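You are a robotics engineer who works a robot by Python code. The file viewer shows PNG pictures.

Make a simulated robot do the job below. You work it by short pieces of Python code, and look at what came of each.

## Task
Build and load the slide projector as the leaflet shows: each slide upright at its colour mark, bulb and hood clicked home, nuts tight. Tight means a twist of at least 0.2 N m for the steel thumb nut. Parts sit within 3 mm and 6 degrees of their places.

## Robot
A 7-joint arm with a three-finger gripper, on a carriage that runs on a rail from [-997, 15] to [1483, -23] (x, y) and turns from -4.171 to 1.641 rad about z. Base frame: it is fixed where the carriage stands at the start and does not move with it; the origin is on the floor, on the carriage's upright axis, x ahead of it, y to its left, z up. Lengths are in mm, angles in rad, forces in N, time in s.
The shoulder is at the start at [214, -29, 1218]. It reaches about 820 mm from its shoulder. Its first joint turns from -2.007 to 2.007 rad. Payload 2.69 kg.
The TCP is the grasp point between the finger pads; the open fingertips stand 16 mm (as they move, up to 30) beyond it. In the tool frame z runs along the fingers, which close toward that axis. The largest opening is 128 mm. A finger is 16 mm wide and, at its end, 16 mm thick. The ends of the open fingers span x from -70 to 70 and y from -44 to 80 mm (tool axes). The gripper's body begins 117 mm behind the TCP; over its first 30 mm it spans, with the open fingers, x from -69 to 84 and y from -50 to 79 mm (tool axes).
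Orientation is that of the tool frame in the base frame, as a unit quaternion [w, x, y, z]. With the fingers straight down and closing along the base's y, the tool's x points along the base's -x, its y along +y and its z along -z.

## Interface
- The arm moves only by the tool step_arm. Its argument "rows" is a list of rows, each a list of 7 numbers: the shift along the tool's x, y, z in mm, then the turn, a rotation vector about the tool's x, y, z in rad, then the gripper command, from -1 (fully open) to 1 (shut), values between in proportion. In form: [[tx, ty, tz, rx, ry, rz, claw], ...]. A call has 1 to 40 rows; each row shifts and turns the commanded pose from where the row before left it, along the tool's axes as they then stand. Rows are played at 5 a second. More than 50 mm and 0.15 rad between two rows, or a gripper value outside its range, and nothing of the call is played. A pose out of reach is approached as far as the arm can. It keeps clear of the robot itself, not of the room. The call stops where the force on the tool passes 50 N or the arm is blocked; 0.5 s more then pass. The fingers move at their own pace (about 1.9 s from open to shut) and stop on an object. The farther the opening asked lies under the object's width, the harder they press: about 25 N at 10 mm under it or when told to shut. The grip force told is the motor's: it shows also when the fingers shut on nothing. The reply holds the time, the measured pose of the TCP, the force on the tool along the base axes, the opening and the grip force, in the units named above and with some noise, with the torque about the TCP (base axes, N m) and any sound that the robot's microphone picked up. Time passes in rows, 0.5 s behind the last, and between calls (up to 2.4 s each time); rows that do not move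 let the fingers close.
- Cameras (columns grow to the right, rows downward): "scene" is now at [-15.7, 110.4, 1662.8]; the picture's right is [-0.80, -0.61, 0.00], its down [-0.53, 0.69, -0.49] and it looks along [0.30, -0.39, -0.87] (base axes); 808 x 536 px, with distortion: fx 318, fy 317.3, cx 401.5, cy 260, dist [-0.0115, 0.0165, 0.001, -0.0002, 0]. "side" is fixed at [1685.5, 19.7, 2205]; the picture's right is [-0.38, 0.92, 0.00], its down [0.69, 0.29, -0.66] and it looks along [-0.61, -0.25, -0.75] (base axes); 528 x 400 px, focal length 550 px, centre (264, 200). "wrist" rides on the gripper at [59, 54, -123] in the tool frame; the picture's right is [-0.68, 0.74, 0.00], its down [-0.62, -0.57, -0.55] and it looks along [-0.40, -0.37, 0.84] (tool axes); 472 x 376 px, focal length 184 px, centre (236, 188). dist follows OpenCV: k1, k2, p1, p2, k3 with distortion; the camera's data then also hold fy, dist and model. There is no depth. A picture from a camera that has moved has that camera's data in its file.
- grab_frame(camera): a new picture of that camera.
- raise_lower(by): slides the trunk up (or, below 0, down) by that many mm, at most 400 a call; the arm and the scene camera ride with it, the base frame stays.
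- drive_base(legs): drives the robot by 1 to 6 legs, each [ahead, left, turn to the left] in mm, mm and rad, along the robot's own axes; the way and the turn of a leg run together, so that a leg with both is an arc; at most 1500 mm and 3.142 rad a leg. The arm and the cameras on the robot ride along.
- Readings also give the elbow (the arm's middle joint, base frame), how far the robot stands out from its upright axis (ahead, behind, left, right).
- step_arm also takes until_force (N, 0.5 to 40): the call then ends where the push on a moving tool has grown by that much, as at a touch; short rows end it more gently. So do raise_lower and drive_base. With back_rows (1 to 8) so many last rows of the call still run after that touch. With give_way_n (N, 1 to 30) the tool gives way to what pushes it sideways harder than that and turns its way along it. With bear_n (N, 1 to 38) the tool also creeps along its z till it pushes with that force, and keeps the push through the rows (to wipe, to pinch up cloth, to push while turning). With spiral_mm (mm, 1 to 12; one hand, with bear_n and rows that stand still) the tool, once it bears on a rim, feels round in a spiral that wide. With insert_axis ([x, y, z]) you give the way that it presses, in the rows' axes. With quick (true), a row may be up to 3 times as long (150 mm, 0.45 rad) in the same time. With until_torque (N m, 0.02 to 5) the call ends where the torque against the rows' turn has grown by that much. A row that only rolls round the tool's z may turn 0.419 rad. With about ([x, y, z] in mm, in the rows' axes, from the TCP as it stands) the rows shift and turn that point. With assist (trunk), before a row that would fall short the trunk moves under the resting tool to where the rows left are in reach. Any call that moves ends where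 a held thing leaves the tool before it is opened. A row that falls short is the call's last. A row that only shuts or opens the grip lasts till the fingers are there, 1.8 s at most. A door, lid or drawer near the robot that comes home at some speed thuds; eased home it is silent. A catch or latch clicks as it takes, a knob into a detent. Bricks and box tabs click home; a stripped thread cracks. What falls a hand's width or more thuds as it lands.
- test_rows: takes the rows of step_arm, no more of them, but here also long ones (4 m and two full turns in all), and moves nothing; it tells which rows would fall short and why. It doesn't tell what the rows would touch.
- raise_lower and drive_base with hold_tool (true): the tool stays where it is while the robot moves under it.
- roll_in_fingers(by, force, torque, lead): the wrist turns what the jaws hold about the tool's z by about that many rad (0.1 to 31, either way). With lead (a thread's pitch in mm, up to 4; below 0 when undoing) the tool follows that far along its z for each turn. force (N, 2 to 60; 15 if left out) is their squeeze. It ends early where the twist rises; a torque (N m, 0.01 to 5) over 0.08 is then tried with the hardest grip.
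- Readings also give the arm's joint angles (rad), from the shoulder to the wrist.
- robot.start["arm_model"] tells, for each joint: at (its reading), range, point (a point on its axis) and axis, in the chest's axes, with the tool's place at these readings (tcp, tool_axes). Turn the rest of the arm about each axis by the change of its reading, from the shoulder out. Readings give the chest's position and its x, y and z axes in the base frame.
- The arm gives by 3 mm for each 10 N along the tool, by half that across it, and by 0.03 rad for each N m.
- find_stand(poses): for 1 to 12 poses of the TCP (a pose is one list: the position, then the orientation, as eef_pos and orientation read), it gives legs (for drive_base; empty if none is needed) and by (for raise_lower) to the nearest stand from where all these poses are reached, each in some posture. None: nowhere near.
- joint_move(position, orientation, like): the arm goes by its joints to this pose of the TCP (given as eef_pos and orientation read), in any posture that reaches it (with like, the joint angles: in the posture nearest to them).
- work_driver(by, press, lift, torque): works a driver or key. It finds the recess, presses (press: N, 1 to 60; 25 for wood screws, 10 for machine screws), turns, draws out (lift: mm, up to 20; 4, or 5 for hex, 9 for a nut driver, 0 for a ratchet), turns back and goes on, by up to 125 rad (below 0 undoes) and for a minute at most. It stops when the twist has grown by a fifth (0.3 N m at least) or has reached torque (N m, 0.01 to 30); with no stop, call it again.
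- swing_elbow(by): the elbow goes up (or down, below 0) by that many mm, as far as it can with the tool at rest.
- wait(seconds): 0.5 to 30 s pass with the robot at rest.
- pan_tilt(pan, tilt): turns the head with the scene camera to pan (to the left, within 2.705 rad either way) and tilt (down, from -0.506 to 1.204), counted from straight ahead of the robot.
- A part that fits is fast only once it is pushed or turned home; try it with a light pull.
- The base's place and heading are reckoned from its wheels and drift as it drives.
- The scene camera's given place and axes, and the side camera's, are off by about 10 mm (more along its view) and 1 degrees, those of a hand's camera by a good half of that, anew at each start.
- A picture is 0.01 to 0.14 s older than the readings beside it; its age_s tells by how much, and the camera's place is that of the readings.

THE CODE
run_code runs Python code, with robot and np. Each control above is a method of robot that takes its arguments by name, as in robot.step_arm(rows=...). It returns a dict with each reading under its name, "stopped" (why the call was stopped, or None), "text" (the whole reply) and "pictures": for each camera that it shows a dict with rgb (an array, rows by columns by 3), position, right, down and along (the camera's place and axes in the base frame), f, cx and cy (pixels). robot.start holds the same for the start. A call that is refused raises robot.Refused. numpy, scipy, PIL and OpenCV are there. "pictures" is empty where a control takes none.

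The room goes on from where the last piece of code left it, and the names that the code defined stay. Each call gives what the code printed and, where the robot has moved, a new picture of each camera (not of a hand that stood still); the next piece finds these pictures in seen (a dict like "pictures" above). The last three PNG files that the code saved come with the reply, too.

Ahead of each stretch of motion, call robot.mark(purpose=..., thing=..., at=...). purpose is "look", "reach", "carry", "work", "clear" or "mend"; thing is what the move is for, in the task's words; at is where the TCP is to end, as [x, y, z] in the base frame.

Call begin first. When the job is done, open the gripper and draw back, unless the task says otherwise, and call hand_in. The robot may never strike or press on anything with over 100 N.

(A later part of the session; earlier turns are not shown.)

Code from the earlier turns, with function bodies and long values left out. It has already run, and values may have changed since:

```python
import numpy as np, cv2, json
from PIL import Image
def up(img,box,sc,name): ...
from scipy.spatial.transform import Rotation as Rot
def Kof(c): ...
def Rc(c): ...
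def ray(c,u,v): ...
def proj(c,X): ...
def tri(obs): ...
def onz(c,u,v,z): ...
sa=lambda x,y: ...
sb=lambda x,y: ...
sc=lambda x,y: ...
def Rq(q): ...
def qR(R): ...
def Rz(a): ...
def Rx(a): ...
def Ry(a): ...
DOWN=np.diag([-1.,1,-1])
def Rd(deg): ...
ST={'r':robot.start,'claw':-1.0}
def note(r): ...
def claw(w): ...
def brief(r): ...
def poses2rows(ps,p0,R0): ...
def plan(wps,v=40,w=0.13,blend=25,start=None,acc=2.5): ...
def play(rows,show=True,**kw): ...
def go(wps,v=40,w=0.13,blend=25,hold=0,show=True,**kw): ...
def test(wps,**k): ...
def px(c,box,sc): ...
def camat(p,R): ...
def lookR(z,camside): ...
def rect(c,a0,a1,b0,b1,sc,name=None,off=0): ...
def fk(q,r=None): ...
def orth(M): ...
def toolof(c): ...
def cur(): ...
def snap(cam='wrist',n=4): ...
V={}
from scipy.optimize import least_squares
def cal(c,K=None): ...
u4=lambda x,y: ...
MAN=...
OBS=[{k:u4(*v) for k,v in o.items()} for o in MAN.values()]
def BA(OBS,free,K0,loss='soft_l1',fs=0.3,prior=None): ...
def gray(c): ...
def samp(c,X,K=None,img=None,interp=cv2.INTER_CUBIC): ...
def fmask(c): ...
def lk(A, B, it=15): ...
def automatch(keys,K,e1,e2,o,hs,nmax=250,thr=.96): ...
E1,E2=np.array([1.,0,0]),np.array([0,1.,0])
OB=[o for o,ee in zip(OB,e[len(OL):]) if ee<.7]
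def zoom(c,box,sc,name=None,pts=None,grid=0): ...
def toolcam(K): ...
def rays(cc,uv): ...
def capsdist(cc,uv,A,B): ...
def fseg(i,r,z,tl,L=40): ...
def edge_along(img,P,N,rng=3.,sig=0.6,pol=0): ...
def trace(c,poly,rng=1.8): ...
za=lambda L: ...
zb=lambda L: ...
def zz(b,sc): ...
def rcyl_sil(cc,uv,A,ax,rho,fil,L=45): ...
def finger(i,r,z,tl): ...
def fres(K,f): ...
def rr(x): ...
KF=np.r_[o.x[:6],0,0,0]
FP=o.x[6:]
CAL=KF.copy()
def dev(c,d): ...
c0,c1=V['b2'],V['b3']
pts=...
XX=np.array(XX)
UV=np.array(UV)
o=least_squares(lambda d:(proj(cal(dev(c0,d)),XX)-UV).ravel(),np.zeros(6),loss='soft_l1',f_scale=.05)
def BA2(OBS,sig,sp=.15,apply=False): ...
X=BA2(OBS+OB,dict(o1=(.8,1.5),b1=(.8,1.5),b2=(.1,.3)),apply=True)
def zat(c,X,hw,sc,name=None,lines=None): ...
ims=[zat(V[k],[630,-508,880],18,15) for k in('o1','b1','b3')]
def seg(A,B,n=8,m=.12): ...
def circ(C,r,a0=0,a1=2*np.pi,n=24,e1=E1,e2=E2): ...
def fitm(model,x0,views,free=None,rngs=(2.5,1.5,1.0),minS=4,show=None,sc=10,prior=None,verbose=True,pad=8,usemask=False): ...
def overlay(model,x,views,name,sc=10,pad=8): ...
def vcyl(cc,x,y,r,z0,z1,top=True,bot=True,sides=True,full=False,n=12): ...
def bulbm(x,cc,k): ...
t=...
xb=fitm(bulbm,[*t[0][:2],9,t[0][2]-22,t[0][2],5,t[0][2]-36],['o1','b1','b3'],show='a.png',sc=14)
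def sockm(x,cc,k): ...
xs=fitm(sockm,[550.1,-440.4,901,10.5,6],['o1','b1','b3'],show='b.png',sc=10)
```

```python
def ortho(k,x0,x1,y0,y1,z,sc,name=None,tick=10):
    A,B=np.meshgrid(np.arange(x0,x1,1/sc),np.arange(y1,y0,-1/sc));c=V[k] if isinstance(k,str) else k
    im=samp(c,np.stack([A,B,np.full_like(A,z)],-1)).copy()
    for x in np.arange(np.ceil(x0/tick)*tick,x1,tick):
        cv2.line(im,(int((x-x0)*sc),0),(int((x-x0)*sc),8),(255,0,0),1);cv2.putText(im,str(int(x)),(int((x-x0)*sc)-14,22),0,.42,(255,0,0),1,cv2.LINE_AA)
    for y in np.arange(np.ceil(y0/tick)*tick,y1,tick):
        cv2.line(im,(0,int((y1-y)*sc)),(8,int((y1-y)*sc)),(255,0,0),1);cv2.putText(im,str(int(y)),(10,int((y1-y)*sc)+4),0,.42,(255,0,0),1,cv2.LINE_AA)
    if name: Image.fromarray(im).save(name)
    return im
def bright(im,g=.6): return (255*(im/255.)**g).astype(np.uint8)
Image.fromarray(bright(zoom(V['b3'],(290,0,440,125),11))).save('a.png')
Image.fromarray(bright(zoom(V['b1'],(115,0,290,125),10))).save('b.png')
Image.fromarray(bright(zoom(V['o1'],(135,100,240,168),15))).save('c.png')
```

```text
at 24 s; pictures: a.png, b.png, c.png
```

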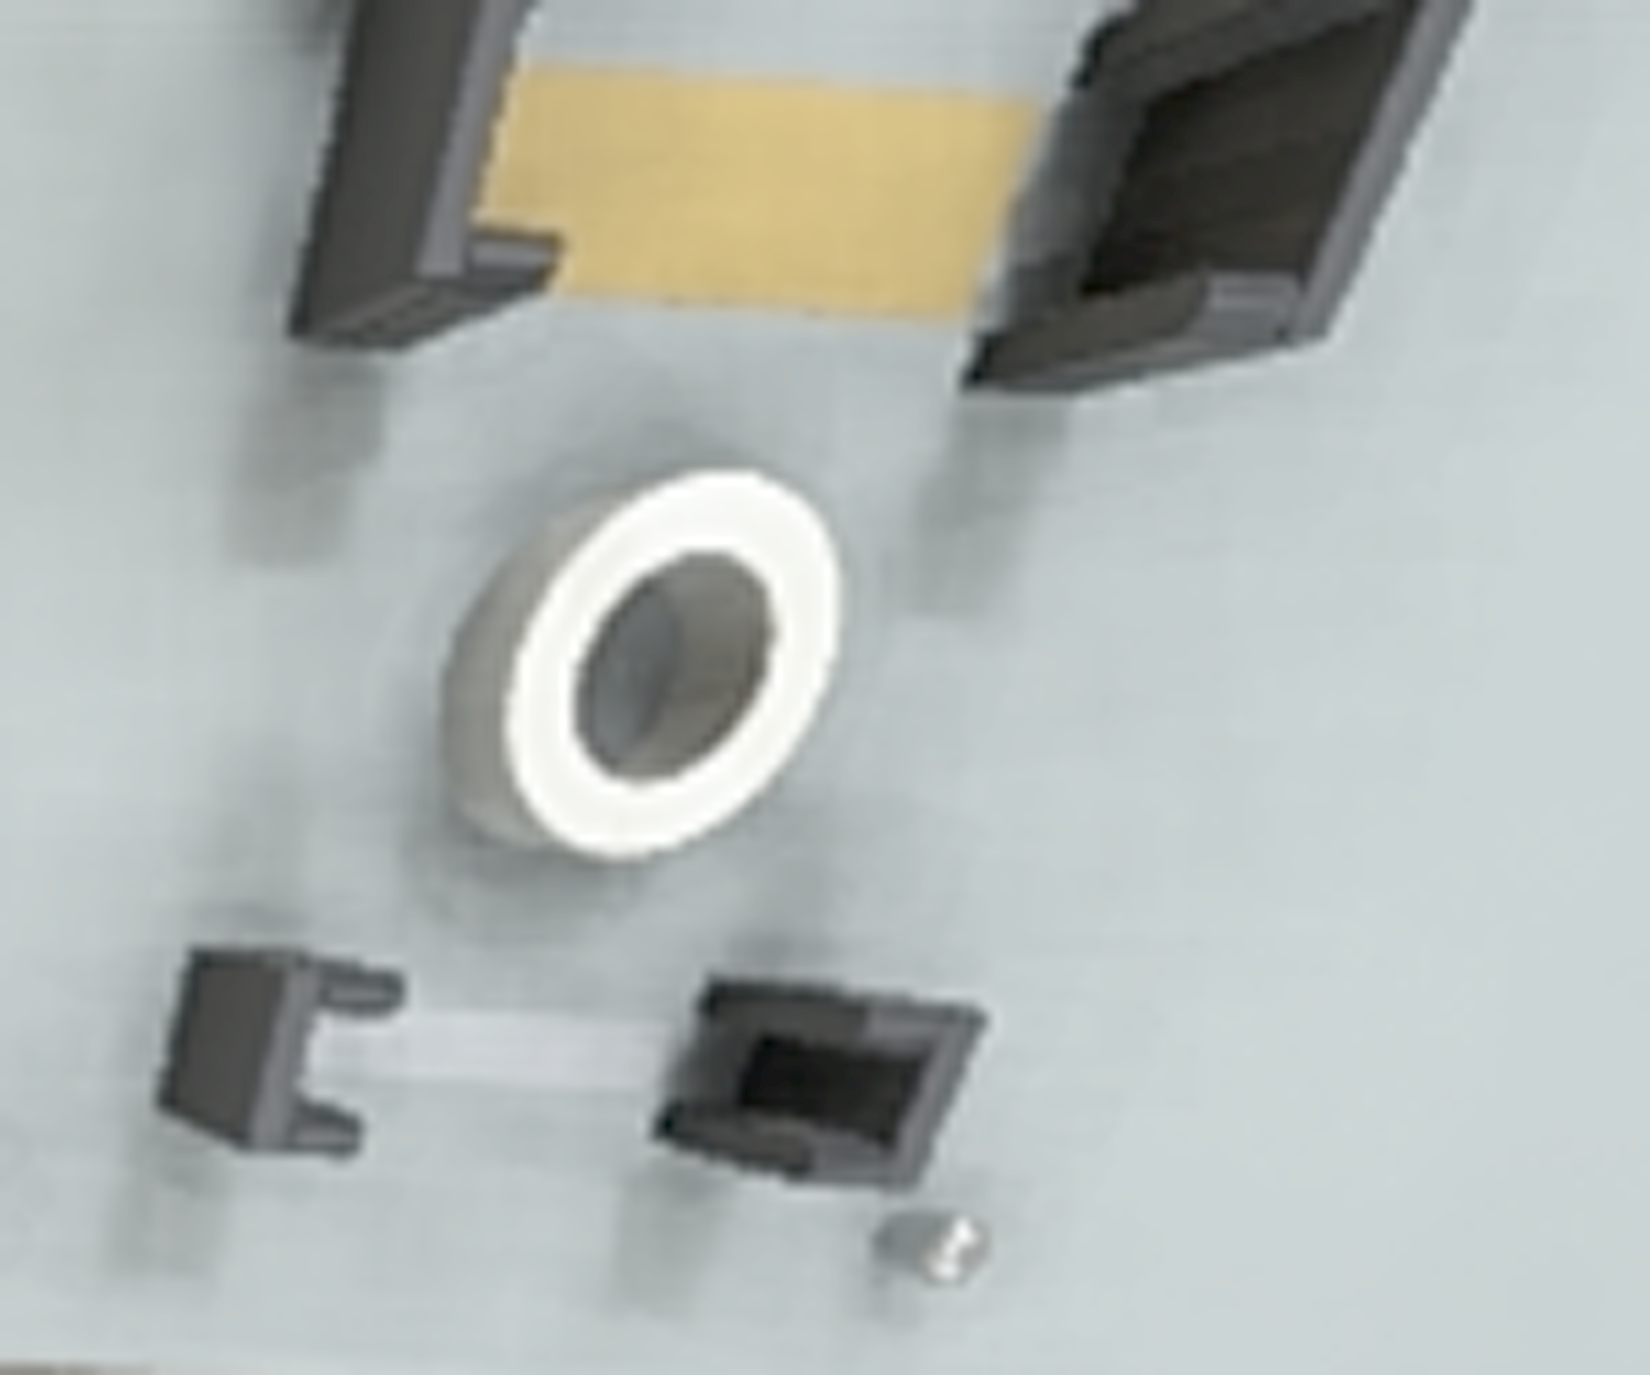

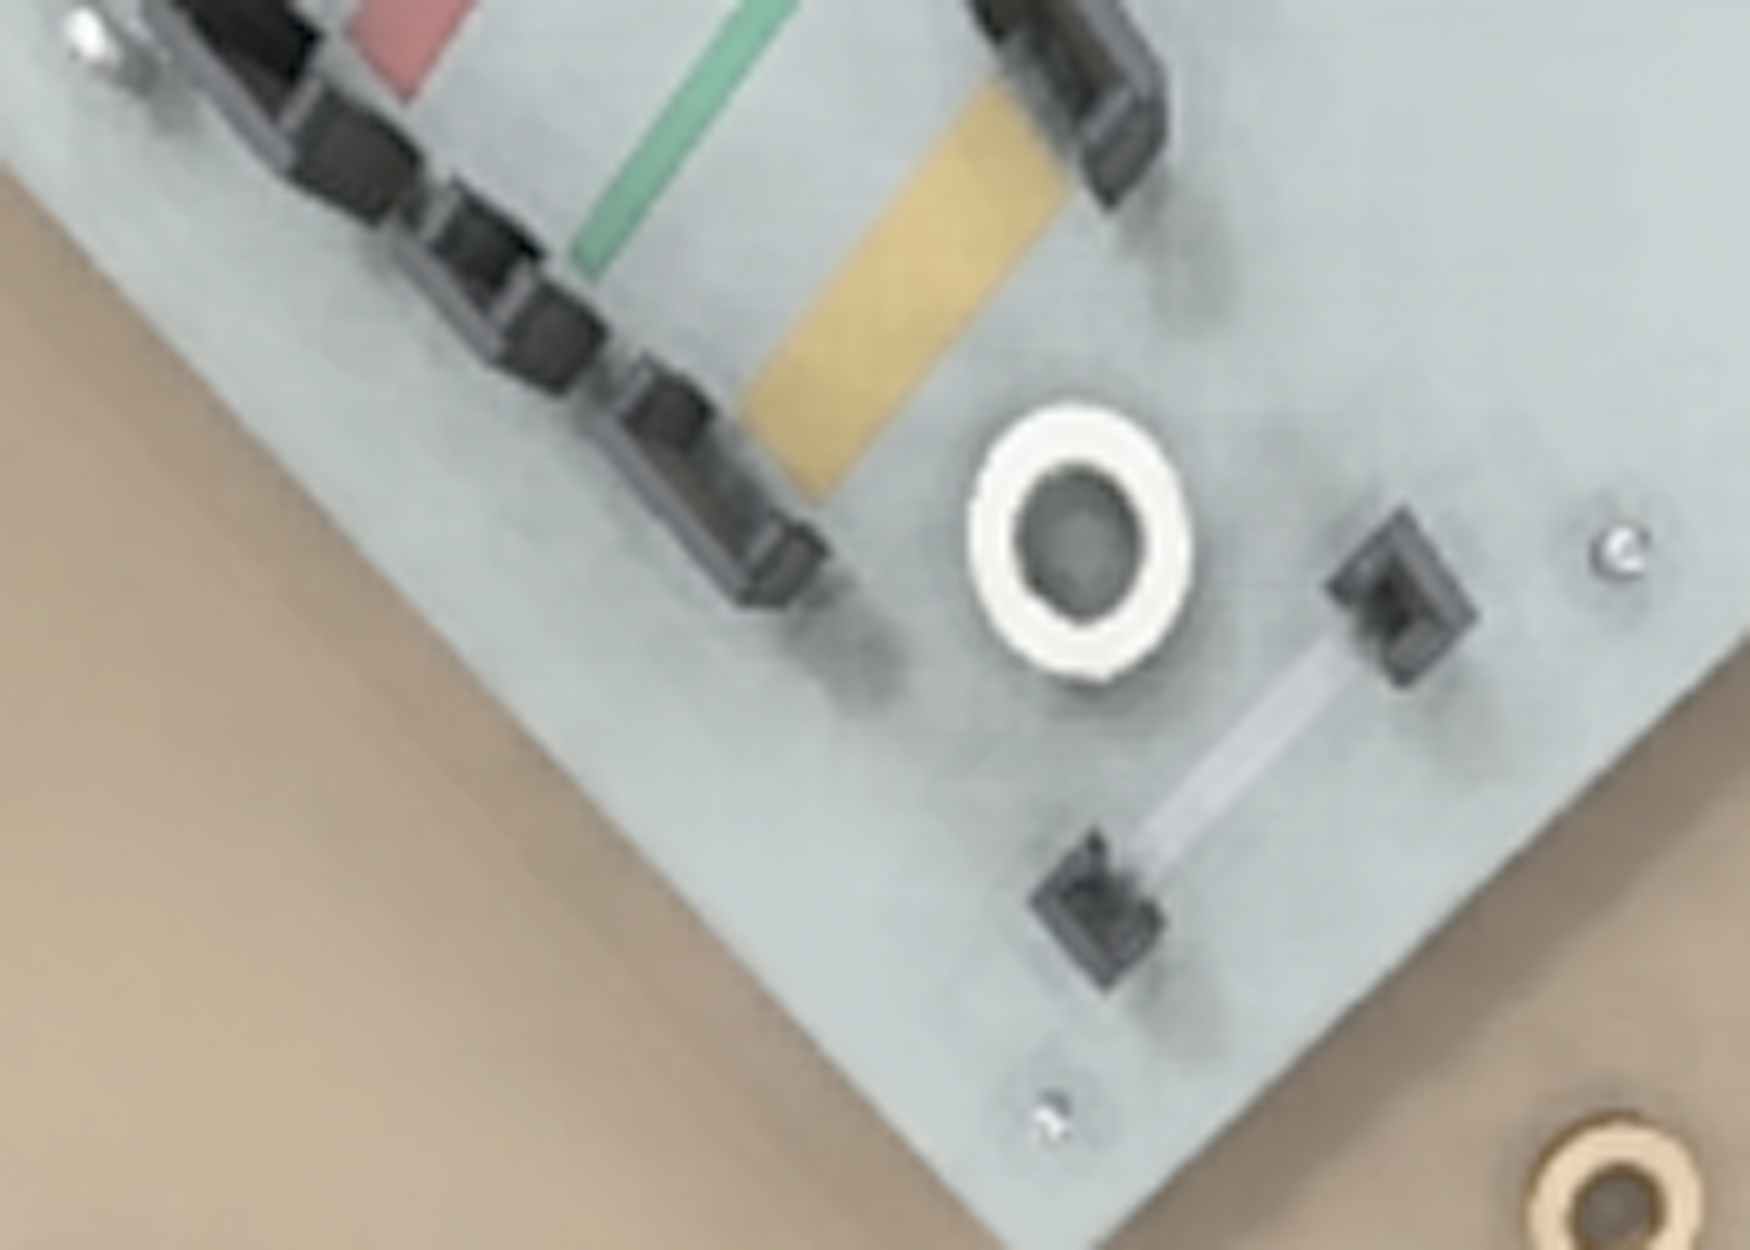

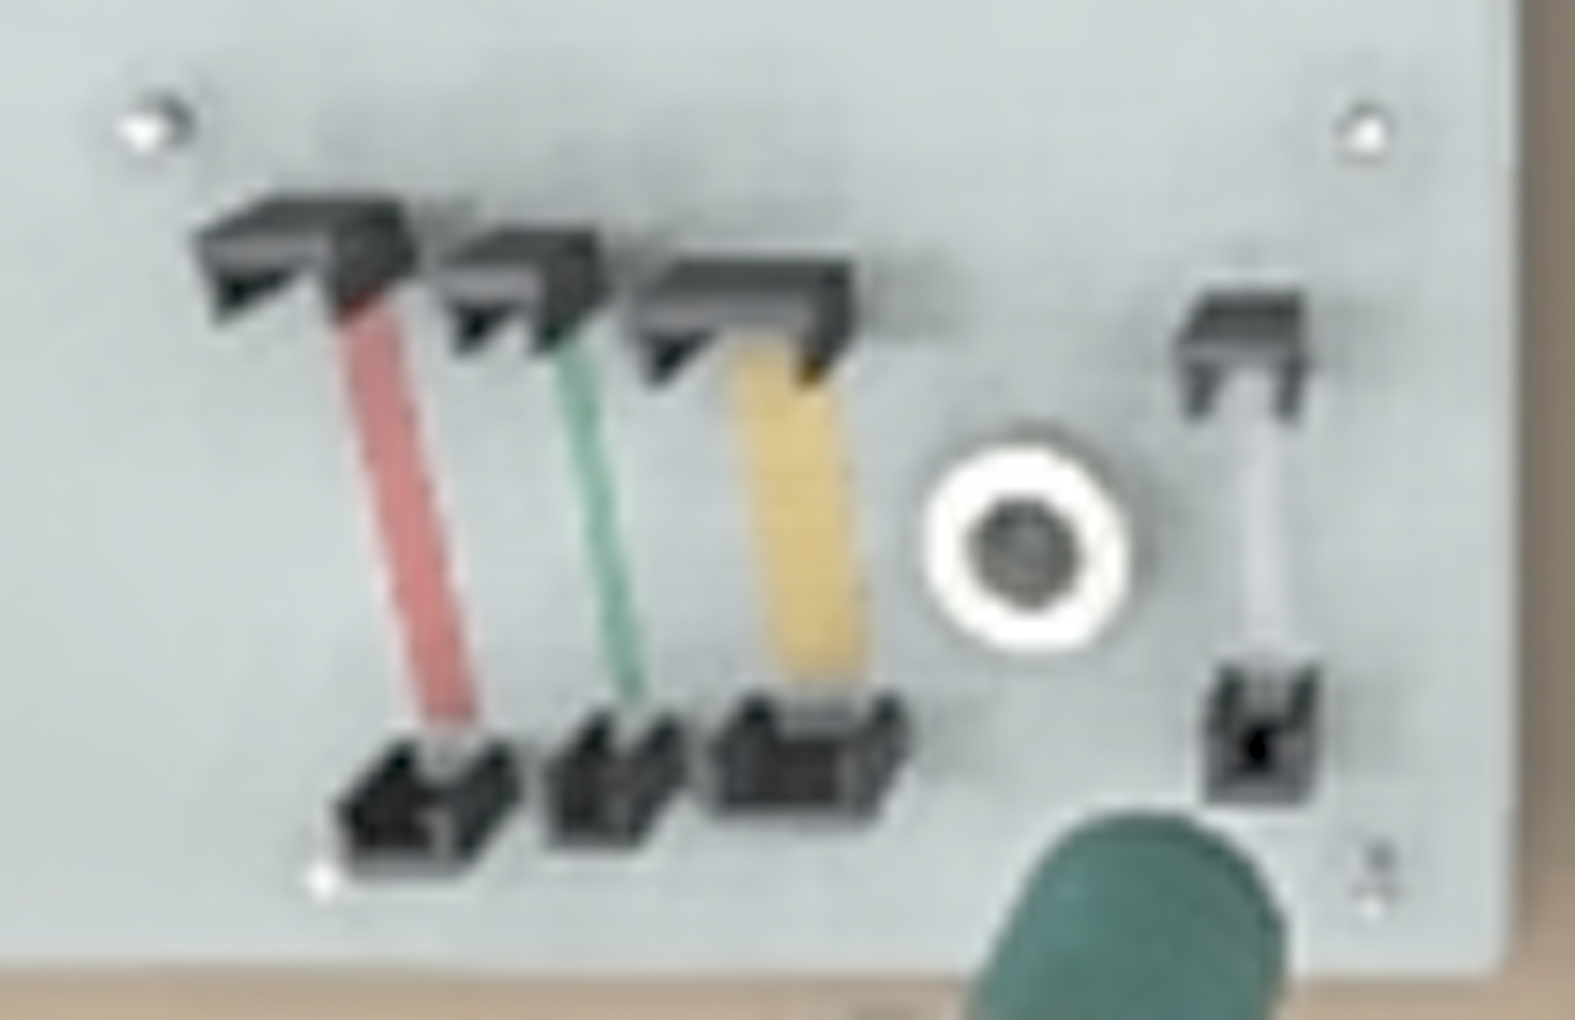

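```python
def PX(k,b,sc): return lambda x,y:(cal(V[k]),b[0]+(x+.5)/sc-.5,b[1]+(y+.5)/sc-.5)
a=PX('b3',(290,0),11);b=PX('b1',(115,0),10);c=PX('o1',(135,100),15)
print('mir F +x',tri([a(918,1190),b(1480,615),c(1303,340)]))
print('mir F -x',tri([a(990,1012),b(1402,508),c(1175,340)]))
print('mir B +x',tri([a(245,1152),b(1105,992),c(1305,803)]))
print('mir B -x',tri([a(287,950),b(1028,900),c(1203,803)]))
print('yel B +x',tri([a(415,278),b(738,607),c(868,822)]))
print('yel F +x',tri([a(1328,335),b(1167,85),c(820,300)]))
print('yel mark',tri([a(965,325),b(1075,185)]))
for nm,p in dict(yF=(790,350),yB=(825,685),gF=(572,345),gB=(632,700),rF=(365,310),rB=(452,725),mF=(1262,420),mB=(1270,660)).items(): print(nm,onz(*c(*p),889.5))
CH=dict(yaw=0.0)
def chs(x,u,v,z): # chassis frame: origin at the socket, u along +x
    return np.array([x[0]+u*np.cos(x[2])-v*np.sin(x[2]),x[1]+u*np.sin(x[2])+v*np.cos(x[2]),z])
def marks(x,cc,k):
    out=[]
    for j,nm in enumerate('mygr'):
        if k in('b3','b2') and nm in 'gr':continue
        if k=='b1' and nm=='r':continue
        u,h=x[4+2*j:6+2*j];v0,v1=(-11,11) if not(k=='b1' and nm=='g') else (-18,-2)
        for s in(1,-1): out.append(seg(chs(x,u+s*h,v0,x[3]),chs(x,u+s*h,v1,x[3]),8))
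    out+=[circ([x[0],x[1],x[12]],10.6),circ([x[0],x[1],x[12]],6.35)]
    return out
xm=fitm(marks,[550.46,-440.8,-.012,889.5,25,2,-23,5,-43,1.5,-61,3,901.8],['o1','b1','b3'],show='a.png',sc=6,minS=2)
```

```text
mir F +x (array([ 580.81, -416.94,  911.65]), [[-0.2, 0.3], [0.1, 0.4], [-0.4, -0.1]])
mir F -x (array([ 569.15, -417.03,  911.81]), [[0.1, -0.2], [0.0, -0.2], [0.2, 0.1]])
mir B +x (array([ 579.54, -465.25,  911.16]), [[0.3, -0.5], [-0.1, -0.1], [0.3, 0.1]])
mir B -x (array([ 567.92, -465.35,  909.99]), [[-0.2, 0.8], [-0.4, -0.3], [-0.0, -0.1]])
yel B +x (array([ 532.45, -467.42,  910.39]), [[0.0, -0.6], [0.0, -0.6], [0.4, 0.2]])
yel F +x (array([ 534.11, -413.17,  911.07]), [[-1.0, 1.2], [0.3, -0.2], [-0.5, 0.1]])
yel mark (array([ 529.99, -421.84,  889.34]), [[0.2, -0.5], [0.2, 0.3]])
yF [ 525.65 -422.85  889.5 ]
yB [ 523.97 -459.38  889.5 ]
gF [ 502.82 -422.1   889.5 ]
gB [ 501.97 -460.91  889.5 ]
rF [ 481.92 -418.34  889.5 ]
rB [ 481.03 -463.64  889.5 ]
mF [ 574.83 -430.61  889.5 ]
mB [ 574.13 -457.    889.5 ]
x [ 550.46 -440.8    -0.02  892.26   23.81    2.36  -25.57    5.49  -43.61    2.05  970.89 1035.57  901.82] 
 sd [0.04 0.05 0.01 1.   0.08 0.06 0.21 0.06 0.33 0.16 0.23 0.23 0.14] med 0.123 n 271
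at 24 s; pictures: none, as the robot has not moved
```

```python
xm=fitm(marks,[550.46,-440.8,-.02,889.5,24,2.3,-25.6,5.5,-48.2,2,-69,3.5,901.8],['o1','b1','b3'],minS=2,prior={3:(889.5,.5)})
def settle(t=.5):
    r=note(robot.wait(seconds=t));return r
def look(k=None,n=6,w=True):
    if w: settle()
    c=snap('wrist',n);V[k or 'last']=c;return c
def yawof(R): M=R@DOWN.T;return np.degrees(np.arctan2(M[1,0],M[0,0]))
def pose(tag=''):
    p,R=cur();print(tag,'tcp',p,'yaw %.2f'%yawof(R),'tilt',(R[:2,2]*1000).round(1),'F',ST['r'].get('mean force'),'w',ST['r']['grip_width'],ST['r']['grip_force']);return p,R
BULB=np.array([631.25,-507.06,917.])
robot.mark(purpose='reach',thing='bulb',at=BULB.tolist())
go([(BULB+[0,0,20],Rd(45),claw(38)),(BULB,Rd(45),claw(34))],v=15,blend=8);look('b4');pose()
def bulb2(x,cc,k):
    return vcyl(cc,x[0],x[1],x[2],x[3],x[4])
fitm(bulb2,xb[:5],['b4'],free=[0,1],show='a.png',pad=30)
fitm(bulb2,xb[:5],['b3','b4'])
fitm(sockm,xs,['b4'],free=[0,1,2])
```

```text
x [ 550.46 -440.8    -0.02  891.1    23.84    2.38  -25.8     5.51  -47.83    1.86  -68.47    3.33  901.82] 
 sd [0.04 0.05 0.01 1.07 0.08 0.06 0.23 0.06 0.32 0.06 0.46 0.16 0.14] med 0.116 n 288
{'stopped': None, 'time': 25.2, 'eef_pos': [631.1, -507.6, 915.0], 'force': [0.0, 0.4, -0.7], 'ft_torque': [0.03, 0.0, -0.01], 'grip_width': 34.3, 'grip_force': 0.0, 'joint angles': [0.642, -0.485, 0.782, 2.155, -0.068, 0.232, -2.058]}
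  > joints allow a turn about the tool's z of: [5.585, -0.873]
 tcp [ 631.04 -507.23  915.86] yaw 45.02 tilt [ 0.9 -4.5] F [-0.17, -0.07, 0.27] w 34.3 0.0
x [ 630.   -507.12    8.91  881.    903.  ] 
 sd [0.12 0.07] med 0.136 n 36
x [ 634.55 -506.51    9.32  871.29  895.76] 
 sd [0.63 0.12 0.1  1.47 1.18] med 0.141 n 69
x [ 549.44 -440.69  901.48   10.6     6.35] 
 sd [0.05 0.27 0.46] med 0.137 n 48
at 26 s; pictures: scene, wrist, side, a.png
```

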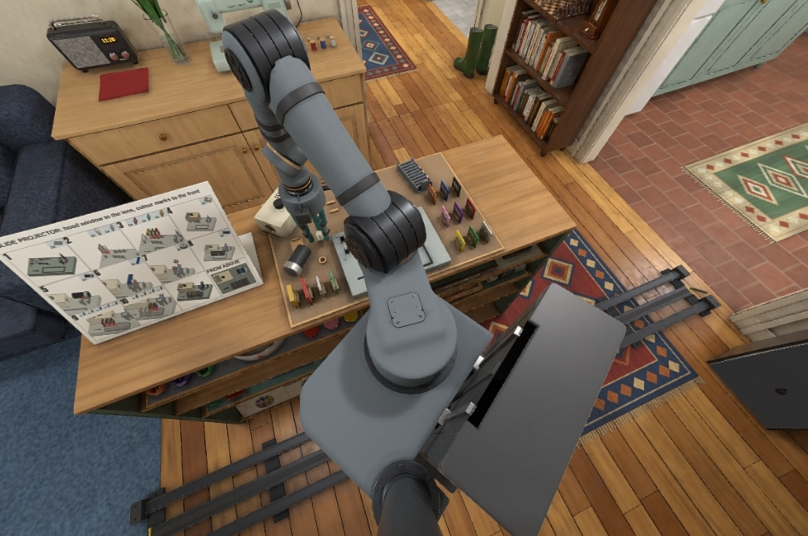

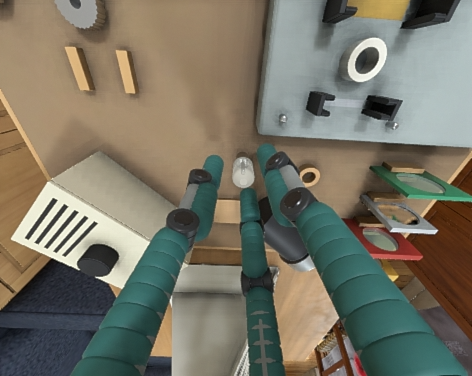

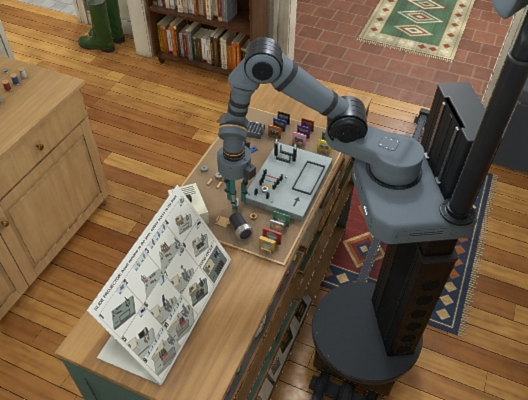

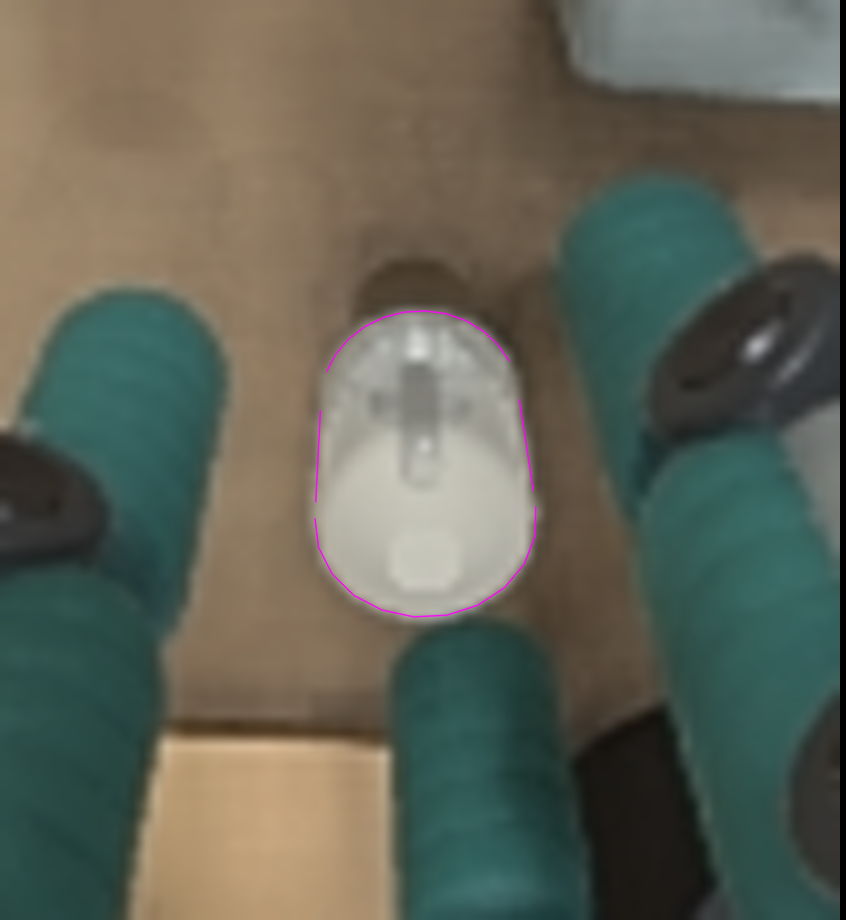

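```python
def shift(d,c=None,n=1):
    p,R=cur();c=ST['claw'] if c is None else c
    return [[*(R.T@np.array(d,float)/n).tolist(),0,0,0,c]]*n
def grip(w,n=1): return [[0,0,0,0,0,0,claw(w)]]*n
robot.mark(purpose='reach',thing='bulb',at=[630.1,-507.1,916.5])
play(shift([-.9,.1,.6],claw(27))+grip(21)+grip(11)+grip(11));look('b5');pose()
fitm(bulb2,xb[:5],['b5'],free=[0,1],show='a.png',pad=30,usemask=True)
```

```text
{'stopped': None, 'time': 26.9, 'eef_pos': [629.9, -507.7, 916.7], 'force': [-0.5, -0.2, 0.1], 'ft_torque': [-0.01, 0.0, 0.01], 'grip_width': 17.5, 'grip_force': 15.4, 'joint angles': [0.644, -0.485, 0.777, 2.159, -0.068, 0.232, -2.059]}
  > mean force: [0.13, -0.19, 0.29]
  > joints allow a turn about the tool's z of: [5.585, -0.873]
 tcp [ 630.3  -506.41  917.03] yaw 45.01 tilt [ 0.6 -5.9] F [0.41, 0.03, 0.44] w 17.5 14.7
x [ 629.84 -506.48    8.91  881.    903.  ] 
 sd [0.12 0.17] med 0.044 n 10
at 27 s; pictures: scene, wrist, side, a.png
```

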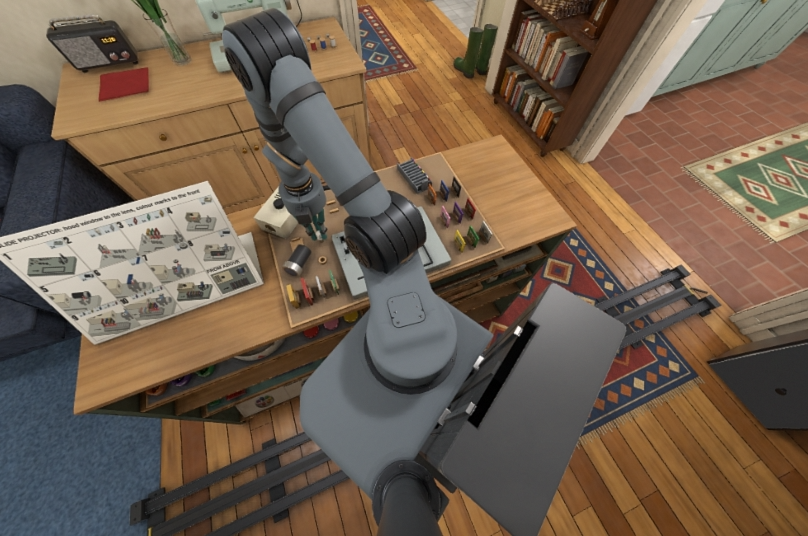

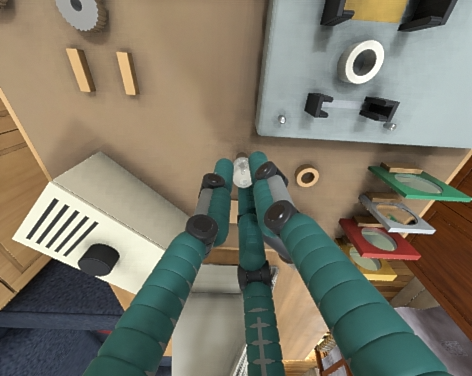

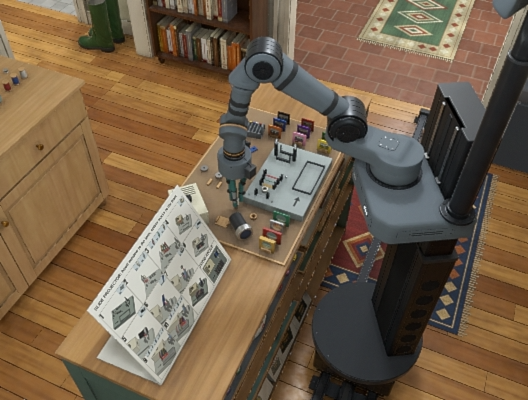

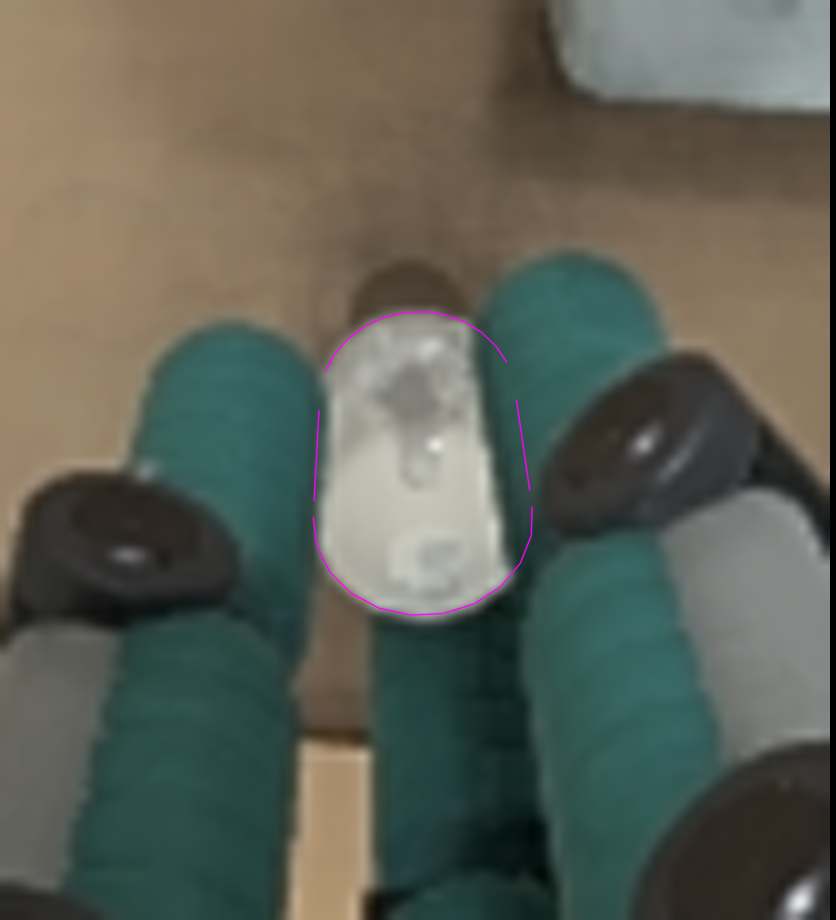

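```python
robot.mark(purpose='carry',thing='bulb',at=[550.3,-440.7,942.5])
go([([629,-505,985],Rd(45),None),([550.4,-440.7,985],Rd(45),None),([550.4,-440.7,961],Rd(45),None)],v=28,blend=20);look('b6');pose()
Image.fromarray(bright(zoom(V['b6'],(130,0,370,220),7),.75)).save('a.png')
```

```text
{'stopped': None, 'time': 29.9, 'eef_pos': [551.3, -442.2, 961.1], 'force': [-1.0, 0.1, 0.1], 'ft_torque': [0.0, 0.03, 0.03], 'grip_width': 17.5, 'grip_force': 15.2, 'joint angles': [0.906, -0.67, 0.545, 2.459, -0.059, 0.164, -2.112]}
  > joints allow a turn about the tool's z of: [5.76, -0.873]
 tcp [ 550.25 -441.87  960.67] yaw 45.11 tilt [-3.   2.3] F [-0.18, -0.18, 0.02] w 17.5 15.1
at 30 s; pictures: scene, wrist, side, a.png
```

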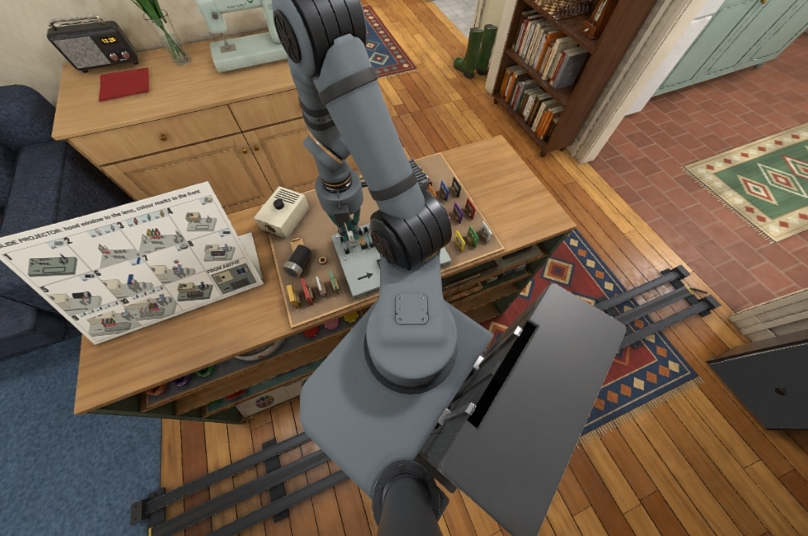

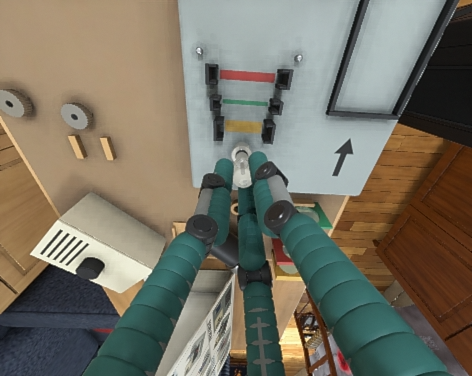

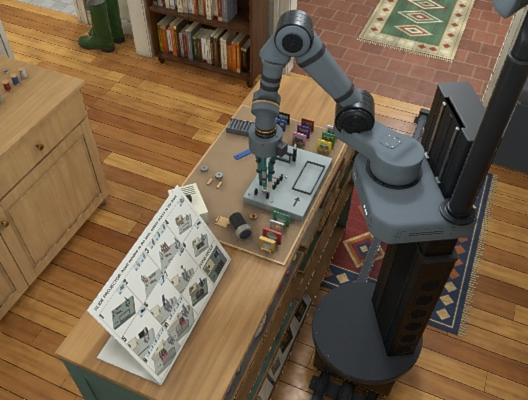

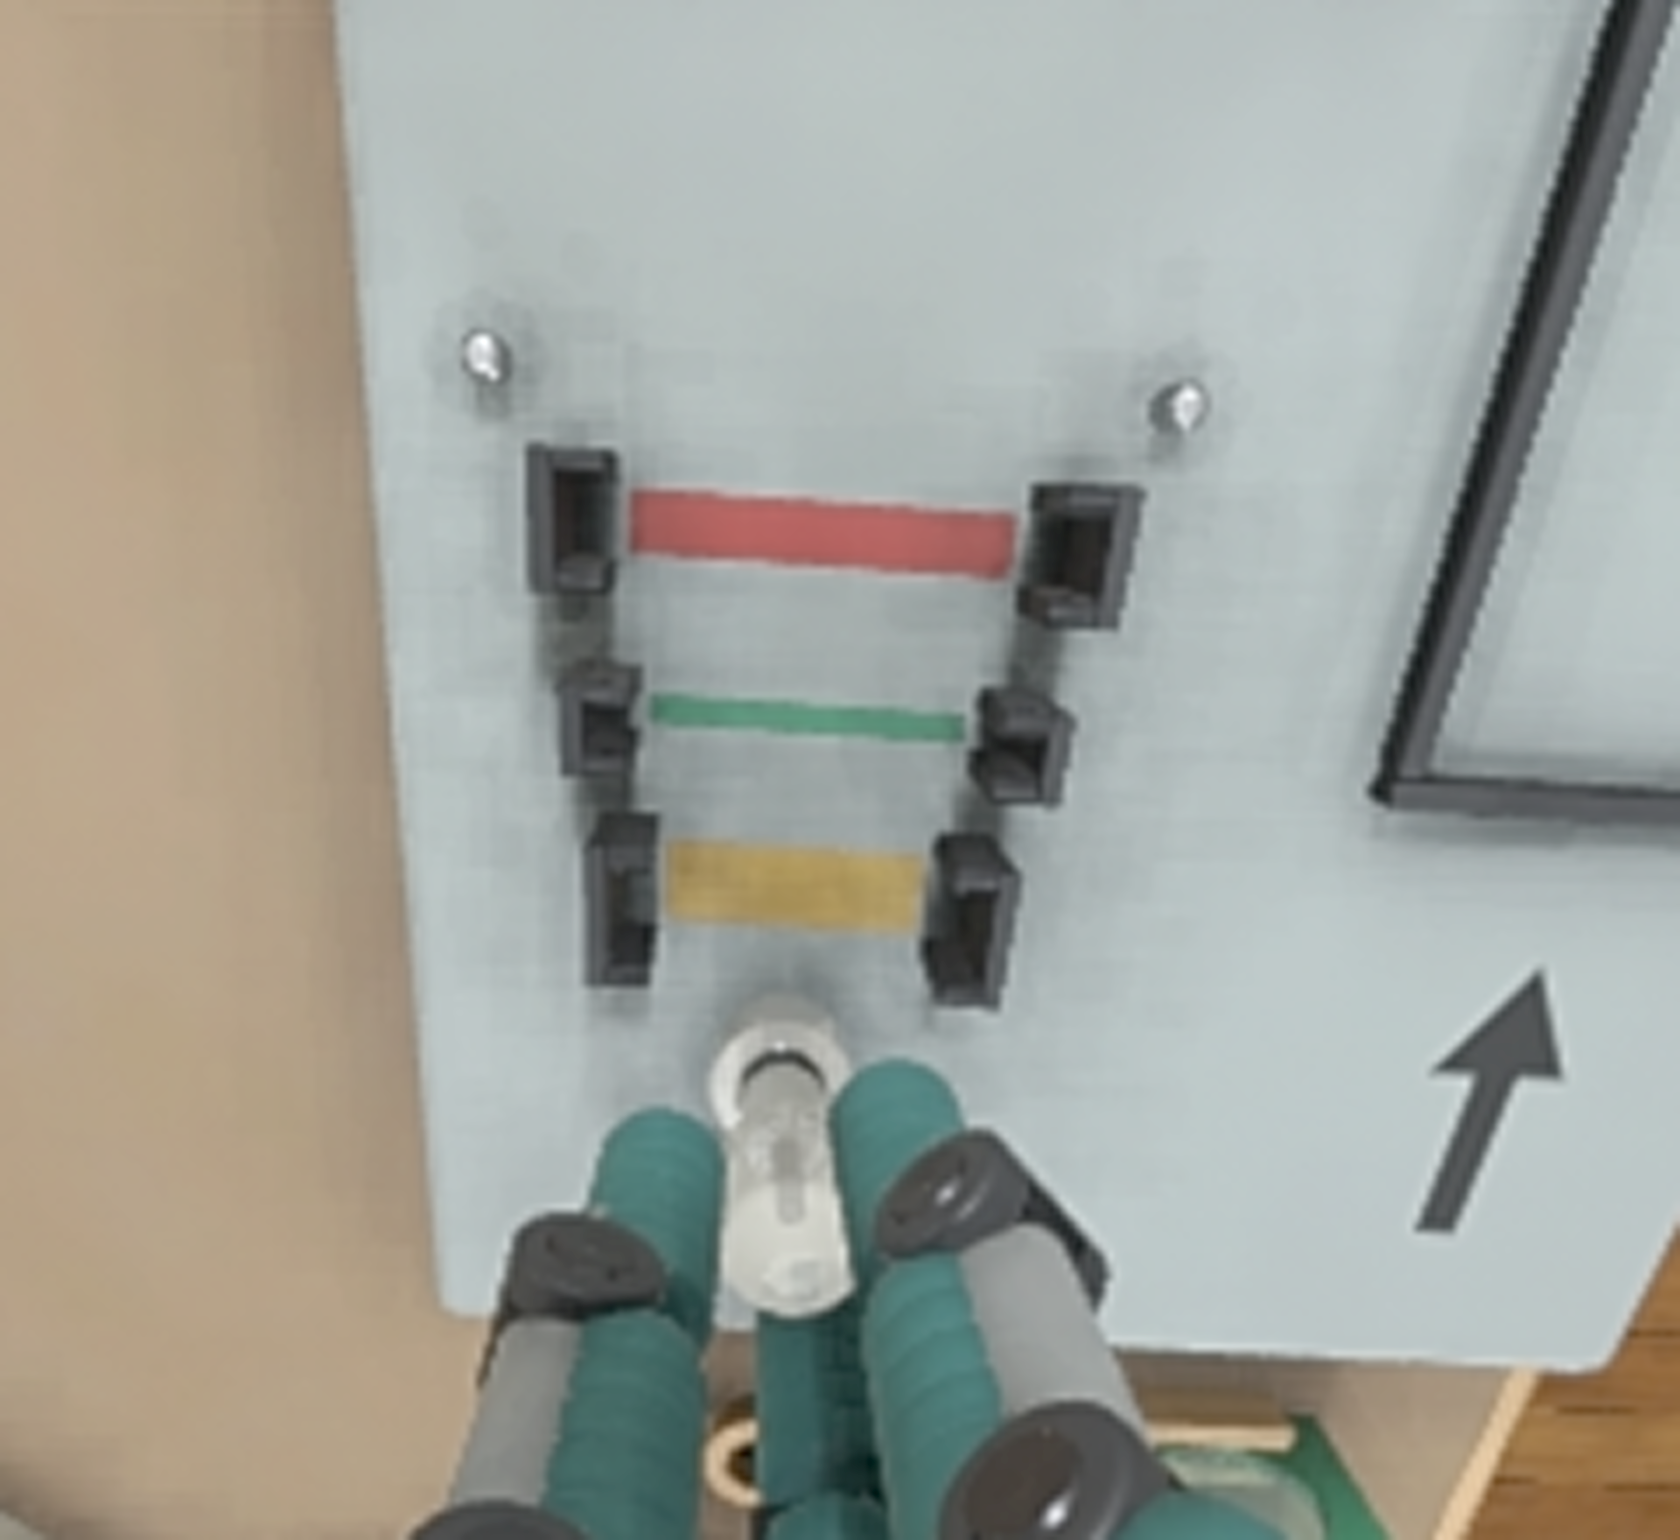

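```python
def tealmask(c,d=7):
    hsv=cv2.cvtColor(c['rgb'],cv2.COLOR_RGB2HSV);m=((hsv[...,0]>80)&(hsv[...,0]<97)&(hsv[...,1]>90)).astype(np.uint8)
    n,lab,st,_=cv2.connectedComponentsWithStats(m);m=np.isin(lab,[i for i in range(1,n) if st[i,4]>120]).astype(np.uint8)
    return cv2.dilate(m,np.ones((d,d),np.uint8))>0
DEV={}
def W(k): return dev(V[k],DEV[k]) if k in DEV else V[k]
def jfit(model,par,views,free,sig=(.7,1.5),rngs=(2.5,1.5,1.),minS=3,fitK=False,prior=None,fixed=(),verbose=True,spx=.3,wide=()):
    """par: dict; model(par,cam,key)->curves. Fits par[free] and the pose of each view"""
    global CAL
    par=dict(par);free=list(free);nf=len(free);mv=[k for k in views if k not in fixed];K=CAL.copy()
    D={k:DEV.get(k,np.zeros(6)).copy() for k in views};MS={k:tealmask(V[k]) for k in views}
    SG=np.array([sig[0]]*3+[sig[1]]*3)
    def unpack(y):
        p=dict(par);p.update(zip(free,y[:nf]));d=dict(D)
        for j,k in enumerate(mv): d[k]=y[nf+6*j:nf+6*j+6]
        K_=K.copy()
        if fitK: K_[:6]=y[-6:]*[1e-3,1e-3,1e-3,1,1,1]
        return p,d,K_
    y=np.r_[[par[n] for n in free],*[D[k] for k in mv],(K[:6]*[1e3,1e3,1e3,1,1,1] if fitK else [])]
    for rng in rngs:
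        p,d,K_=unpack(y);ob={};cam0={}
        for k in views:
            cc=cal(dev(V[k],d[k]),K_);cam0[k]=cc;cs=model(p,cc,k);Pp=[proj(cc,c) for c in cs];T=np.vstack([np.gradient(q,axis=0) for q in Pp]);Pp=np.vstack(Pp)
            N=np.c_[T[:,1],-T[:,0]];N/=np.linalg.norm(N,axis=1)[:,None]+1e-9;h,w=V[k]['rgb'].shape[:2]
            ins=(Pp[:,0]>2)&(Pp[:,0]<w-3)&(Pp[:,1]>2)&(Pp[:,1]<h-3)&((np.vstack(cs)-cc['position'])@cc['along']>20)
            o,s=edge_along(V[k]['rgb'],np.where(ins[:,None],Pp,10),N,rng);Q=Pp+o[:,None]*N
            qi=np.clip(np.round(Q).astype(int),0,[w-1,h-1]);ok=ins&(s>minS)&~MS[k][qi[:,1],qi[:,0]]
            ob[k]=(Q,N,ok,np.minimum(s/15,1))
        def res(y):
            p,d,K_=unpack(y);r=[]
            for k in views:
                Q,N,ok,wt=ob[k];cc=cal(dev(V[k],d[k]),K_);Pp=proj(cc,np.vstack(model(p,cam0[k],k))[ok]);r.append(((Pp-Q[ok])*N[ok]).sum(1)*wt[ok])
            r=np.concatenate(r)/.3;r=np.sign(r)*np.sqrt(np.log1p(r*r))*.3/spx
            ex_=[d[k]/SG for k in mv]
            if prior: ex_.append([(p[n]-m)/s for n,(m,s) in prior.items()])
            if fitK: ex_.append(KL@((K_[:6]-KF[:6])))
            return np.concatenate([r]+ex_)
        o=least_squares(res,y,x_scale='jac',max_nfev=12);y=o.x
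    p,d,K_=unpack(y);sd=np.sqrt(np.diag(np.linalg.pinv(o.jac.T@o.jac)));n=sum(ob[k][2].sum() for k in views)
    if verbose:
        print({n_:'%.2f±%.2f'%(p[n_],sd[i]) for i,n_ in enumerate(free)})
        for j,k in enumerate(mv): print(' ',k,d[k],'±',sd[nf+6*j:nf+6*j+3],ob[k][2].sum())
        if fitK: print('K',y[-6:],sd[-6:])
        print(' med px',(np.median(abs(o.fun[:n]))*spx).round(3),n)
    for k in mv: DEV[k]=d[k]
    return p,K_
def show(model,par,k,box=None,sc=6,name='a.png',g=.75,pad=10):
    cc=cal(W(k));cs=[c for c in model(par,cc,k) if ((c-cc['position'])@cc['along']>20).all()];Ls=[proj(cc,c) for c in cs];h,w=V[k]['rgb'].shape[:2]
    if box is None:
        A=np.vstack(Ls);x0,y0=np.clip(np.floor(A.min(0)-pad).astype(int),0,[w-20,h-20]);x1,y1=np.clip(np.ceil(A.max(0)+pad).astype(int),[x0+20,y0+20],[w,h]);box=(x0,y0,x1,y1)
    im=bright(zoom(V[k],box,sc),g)
    for q in Ls: cv2.polylines(im,[np.round(((np.clip(q,-999,999)-box[:2]+.5)*sc-.5)*16).astype(np.int32)],False,(255,0,255),1,cv2.LINE_AA,4)
    if name: Image.fromarray(im).save(name)
    return im
# covariance of the finger fit, widened
def rr(x):
    K=np.r_[x[:6],0,0,0];return np.r_[fres(K,x[6:]),(x[6+8]-72.05)*10,(x[6+9]-16)*10]
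o=least_squares(rr,np.r_[KF[:6],FP],loss='soft_l1',f_scale=.2,x_scale='jac');Cv=np.linalg.inv(o.jac.T@o.jac)[:6,:6]*.6**2
KL=np.linalg.cholesky(np.linalg.inv(Cv)).T
a=PX('b6',(130,0),7)
for nm,q in dict(tip=(1540,968),hB=(1432,1075),hF=(1565,1082),tB=(1415,1231),tF=(1450,1234),rB=(630,520),rF=(1015,548),gB=(652,708),gF=(965,730),yB=(668,880),yF=(920,895)).items(): print(nm,onz(*a(*q),889.5))
print('frame corner',tri([a(1388,803),(cal(V['o1']),*u4(674,319))]))
print('pins',tri([a(483,352),c(322,880)]),tri([a(1185,405),c(143,130)]))
```

```text
tip [ 530.28 -331.37  889.5 ]
hB [ 547.42 -341.67  889.5 ]
hF [ 547.66 -320.83  889.5 ]
tB [ 574.53 -335.42  889.5 ]
tF [ 574.83 -329.46  889.5 ]
rB [ 479.93 -464.62  889.5 ]
rF [ 480.86 -416.66  889.5 ]
gB [ 501.02 -461.8   889.5 ]
gF [ 501.91 -420.05  889.5 ]
yB [ 523.17 -459.42  889.5 ]
yF [ 523.72 -423.51  889.5 ]
frame corner (array([ 508.48, -362.87,  892.71]), [[-0.7, 0.5], [-0.4, -0.4]])
pins (array([ 464.09, -480.59,  894.32]), [[0.3, -0.3], [0.1, 0.2]]) (array([ 465.7 , -399.96,  893.79]), [[0.1, -0.1], [0.0, 0.0]])
at 30 s; pictures: none, as the robot has not moved
```

```python
def C(p,u,v,z=0):
    t=p['th']/1000;return np.array([p['X']+u*np.cos(t)-v*np.sin(t),p['Y']+u*np.sin(t)+v*np.cos(t),p['Z']+z])
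def poly(pts,n=5,m=.15,closed=True):
    return [seg(pts[i],pts[(i+1)%len(pts)],n,m) for i in range(len(pts)-(0 if closed else 1))]
def rectc(x,y,z,hx,hy,th):
    c,s=np.cos(th),np.sin(th);return [np.array([x+c*a*hx-s*b*hy,y+s*a*hx+c*b*hy,z]) for a,b in((1,1),(-1,1),(-1,-1),(1,-1))]
HIDE={}
def chassis(p,cc,k):
    out=[];hid=HIDE.get(k,'')
    for nm in 'mygr':
        if nm in hid: continue
        u,h,l=p['u'+nm],p['h'+nm],p['l'+nm]
        for s in(1,-1): out.append(seg(C(p,u+s*h,-l*.65),C(p,u+s*h,l*.65),10,0))
        if k=='b6' and nm!='m':
            for s in(1,-1): out.append(seg(C(p,u-h*.5,s*l),C(p,u+h*.5,s*l),3,0))
    if 's' not in hid: out+=[circ(C(p,0,0,p['sz']),p['ro']),circ(C(p,0,0,p['sz']),p['ri'])]
    if 'S' in hid: out+=[circ(C(p,0,0,p['sz']),p['ro'],2.2,5.2,14)]
    if 'a' not in hid:
        v=p['av'];out+=poly([C(p,p['a0'],v),C(p,p['a1'],v+p['aw']),C(p,p['a1'],v+p['at']),C(p,p['a2'],v+p['at']),C(p,p['a2'],v-p['at']),C(p,p['a1'],v-p['at']),C(p,p['a1'],v-p['aw'])],5,.22)
    if 'e' not in hid:
        out+=[seg(C(p,p['eL'],p['eB']),C(p,p['eL'],p['eF']),20,.06),seg(C(p,p['eL'],p['eB']),C(p,p['eR'],p['eB']),24,.04)]
    if 'd' not in hid:
        for j in '12': out+=poly(rectc(p['dx'+j],p['dy'+j],p['dz'],p['dl'],p['dw'],p['th']/1000),4,.2)
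    if 'n' not in hid:
        for j in '12': out+=[circ([p['nx'+j],p['ny'+j],p['nz']],p['nr'],n=16)]
    if 'w' not in hid: out+=[circ([p['wx'],p['wy'],p['wz']],p['wr'],n=16),circ([p['wx'],p['wy'],p['wz']],p['wi'],n=12)]
    return out
HIDE.update(b6='msSw',b3='grw',b4='gr',b5='gr',o1='n',b1='a')
print(onz(cal(V['b3']),*u4(614,215),870),onz(cal(V['b3']),*u4(633,359),870),onz(cal(V['b3']),*u4(448,206),870),onz(cal(V['b3']),*u4(483,350),870))
print(tri([(cal(V['b1']),*u4(380,670)),(cal(V['b6']),9,103)]),tri([(cal(V['b1']),*u4(487,583)),(cal(V['b6']),75,116),(cal(V['b3']),*u4(479,63))]))
PC=dict(X=550.3,Y=-440.8,Z=889.5,th=-20,um=23.9,hm=2.4,lm=15,uy=-26,hy=5.5,ly=18,ug=-48.2,hg=1.9,lg=21,ur=-69.2,hr=3.4,lr=24,sz=12,ro=10.6,ri=6.35,
 av=109.8,a0=-22.2,a1=-5,a2=22.2,aw=10.4,at=3,eL=50.8,eB=-54.3,eF=150,eR=-242,dx1=565,dy1=-604,dx2=564,dy2=-640,dz=870,dl=13,dw=3,
 nx1=526,ny1=-619.4,nx2=513,ny2=-676,nz=872,nr=13,wx=646.7,wy=-439.1,wz=869,wr=11,wi=6.4)
```

```text
[ 549.93 -597.85  870.  ] [ 577.7  -599.05  870.  ] [ 549.61 -633.41  870.  ] [ 577.06 -634.14  870.  ]
(array([ 515.37, -682.4 ,  869.85]), [[-0.5, 0.3], [1.1, 0.2]]) (array([ 525.67, -620.36,  869.56]), [[-0.0, 0.1], [0.7, 0.3], [-0.7, -0.7]])
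at 30 s; pictures: none, as the robot has not moved
```

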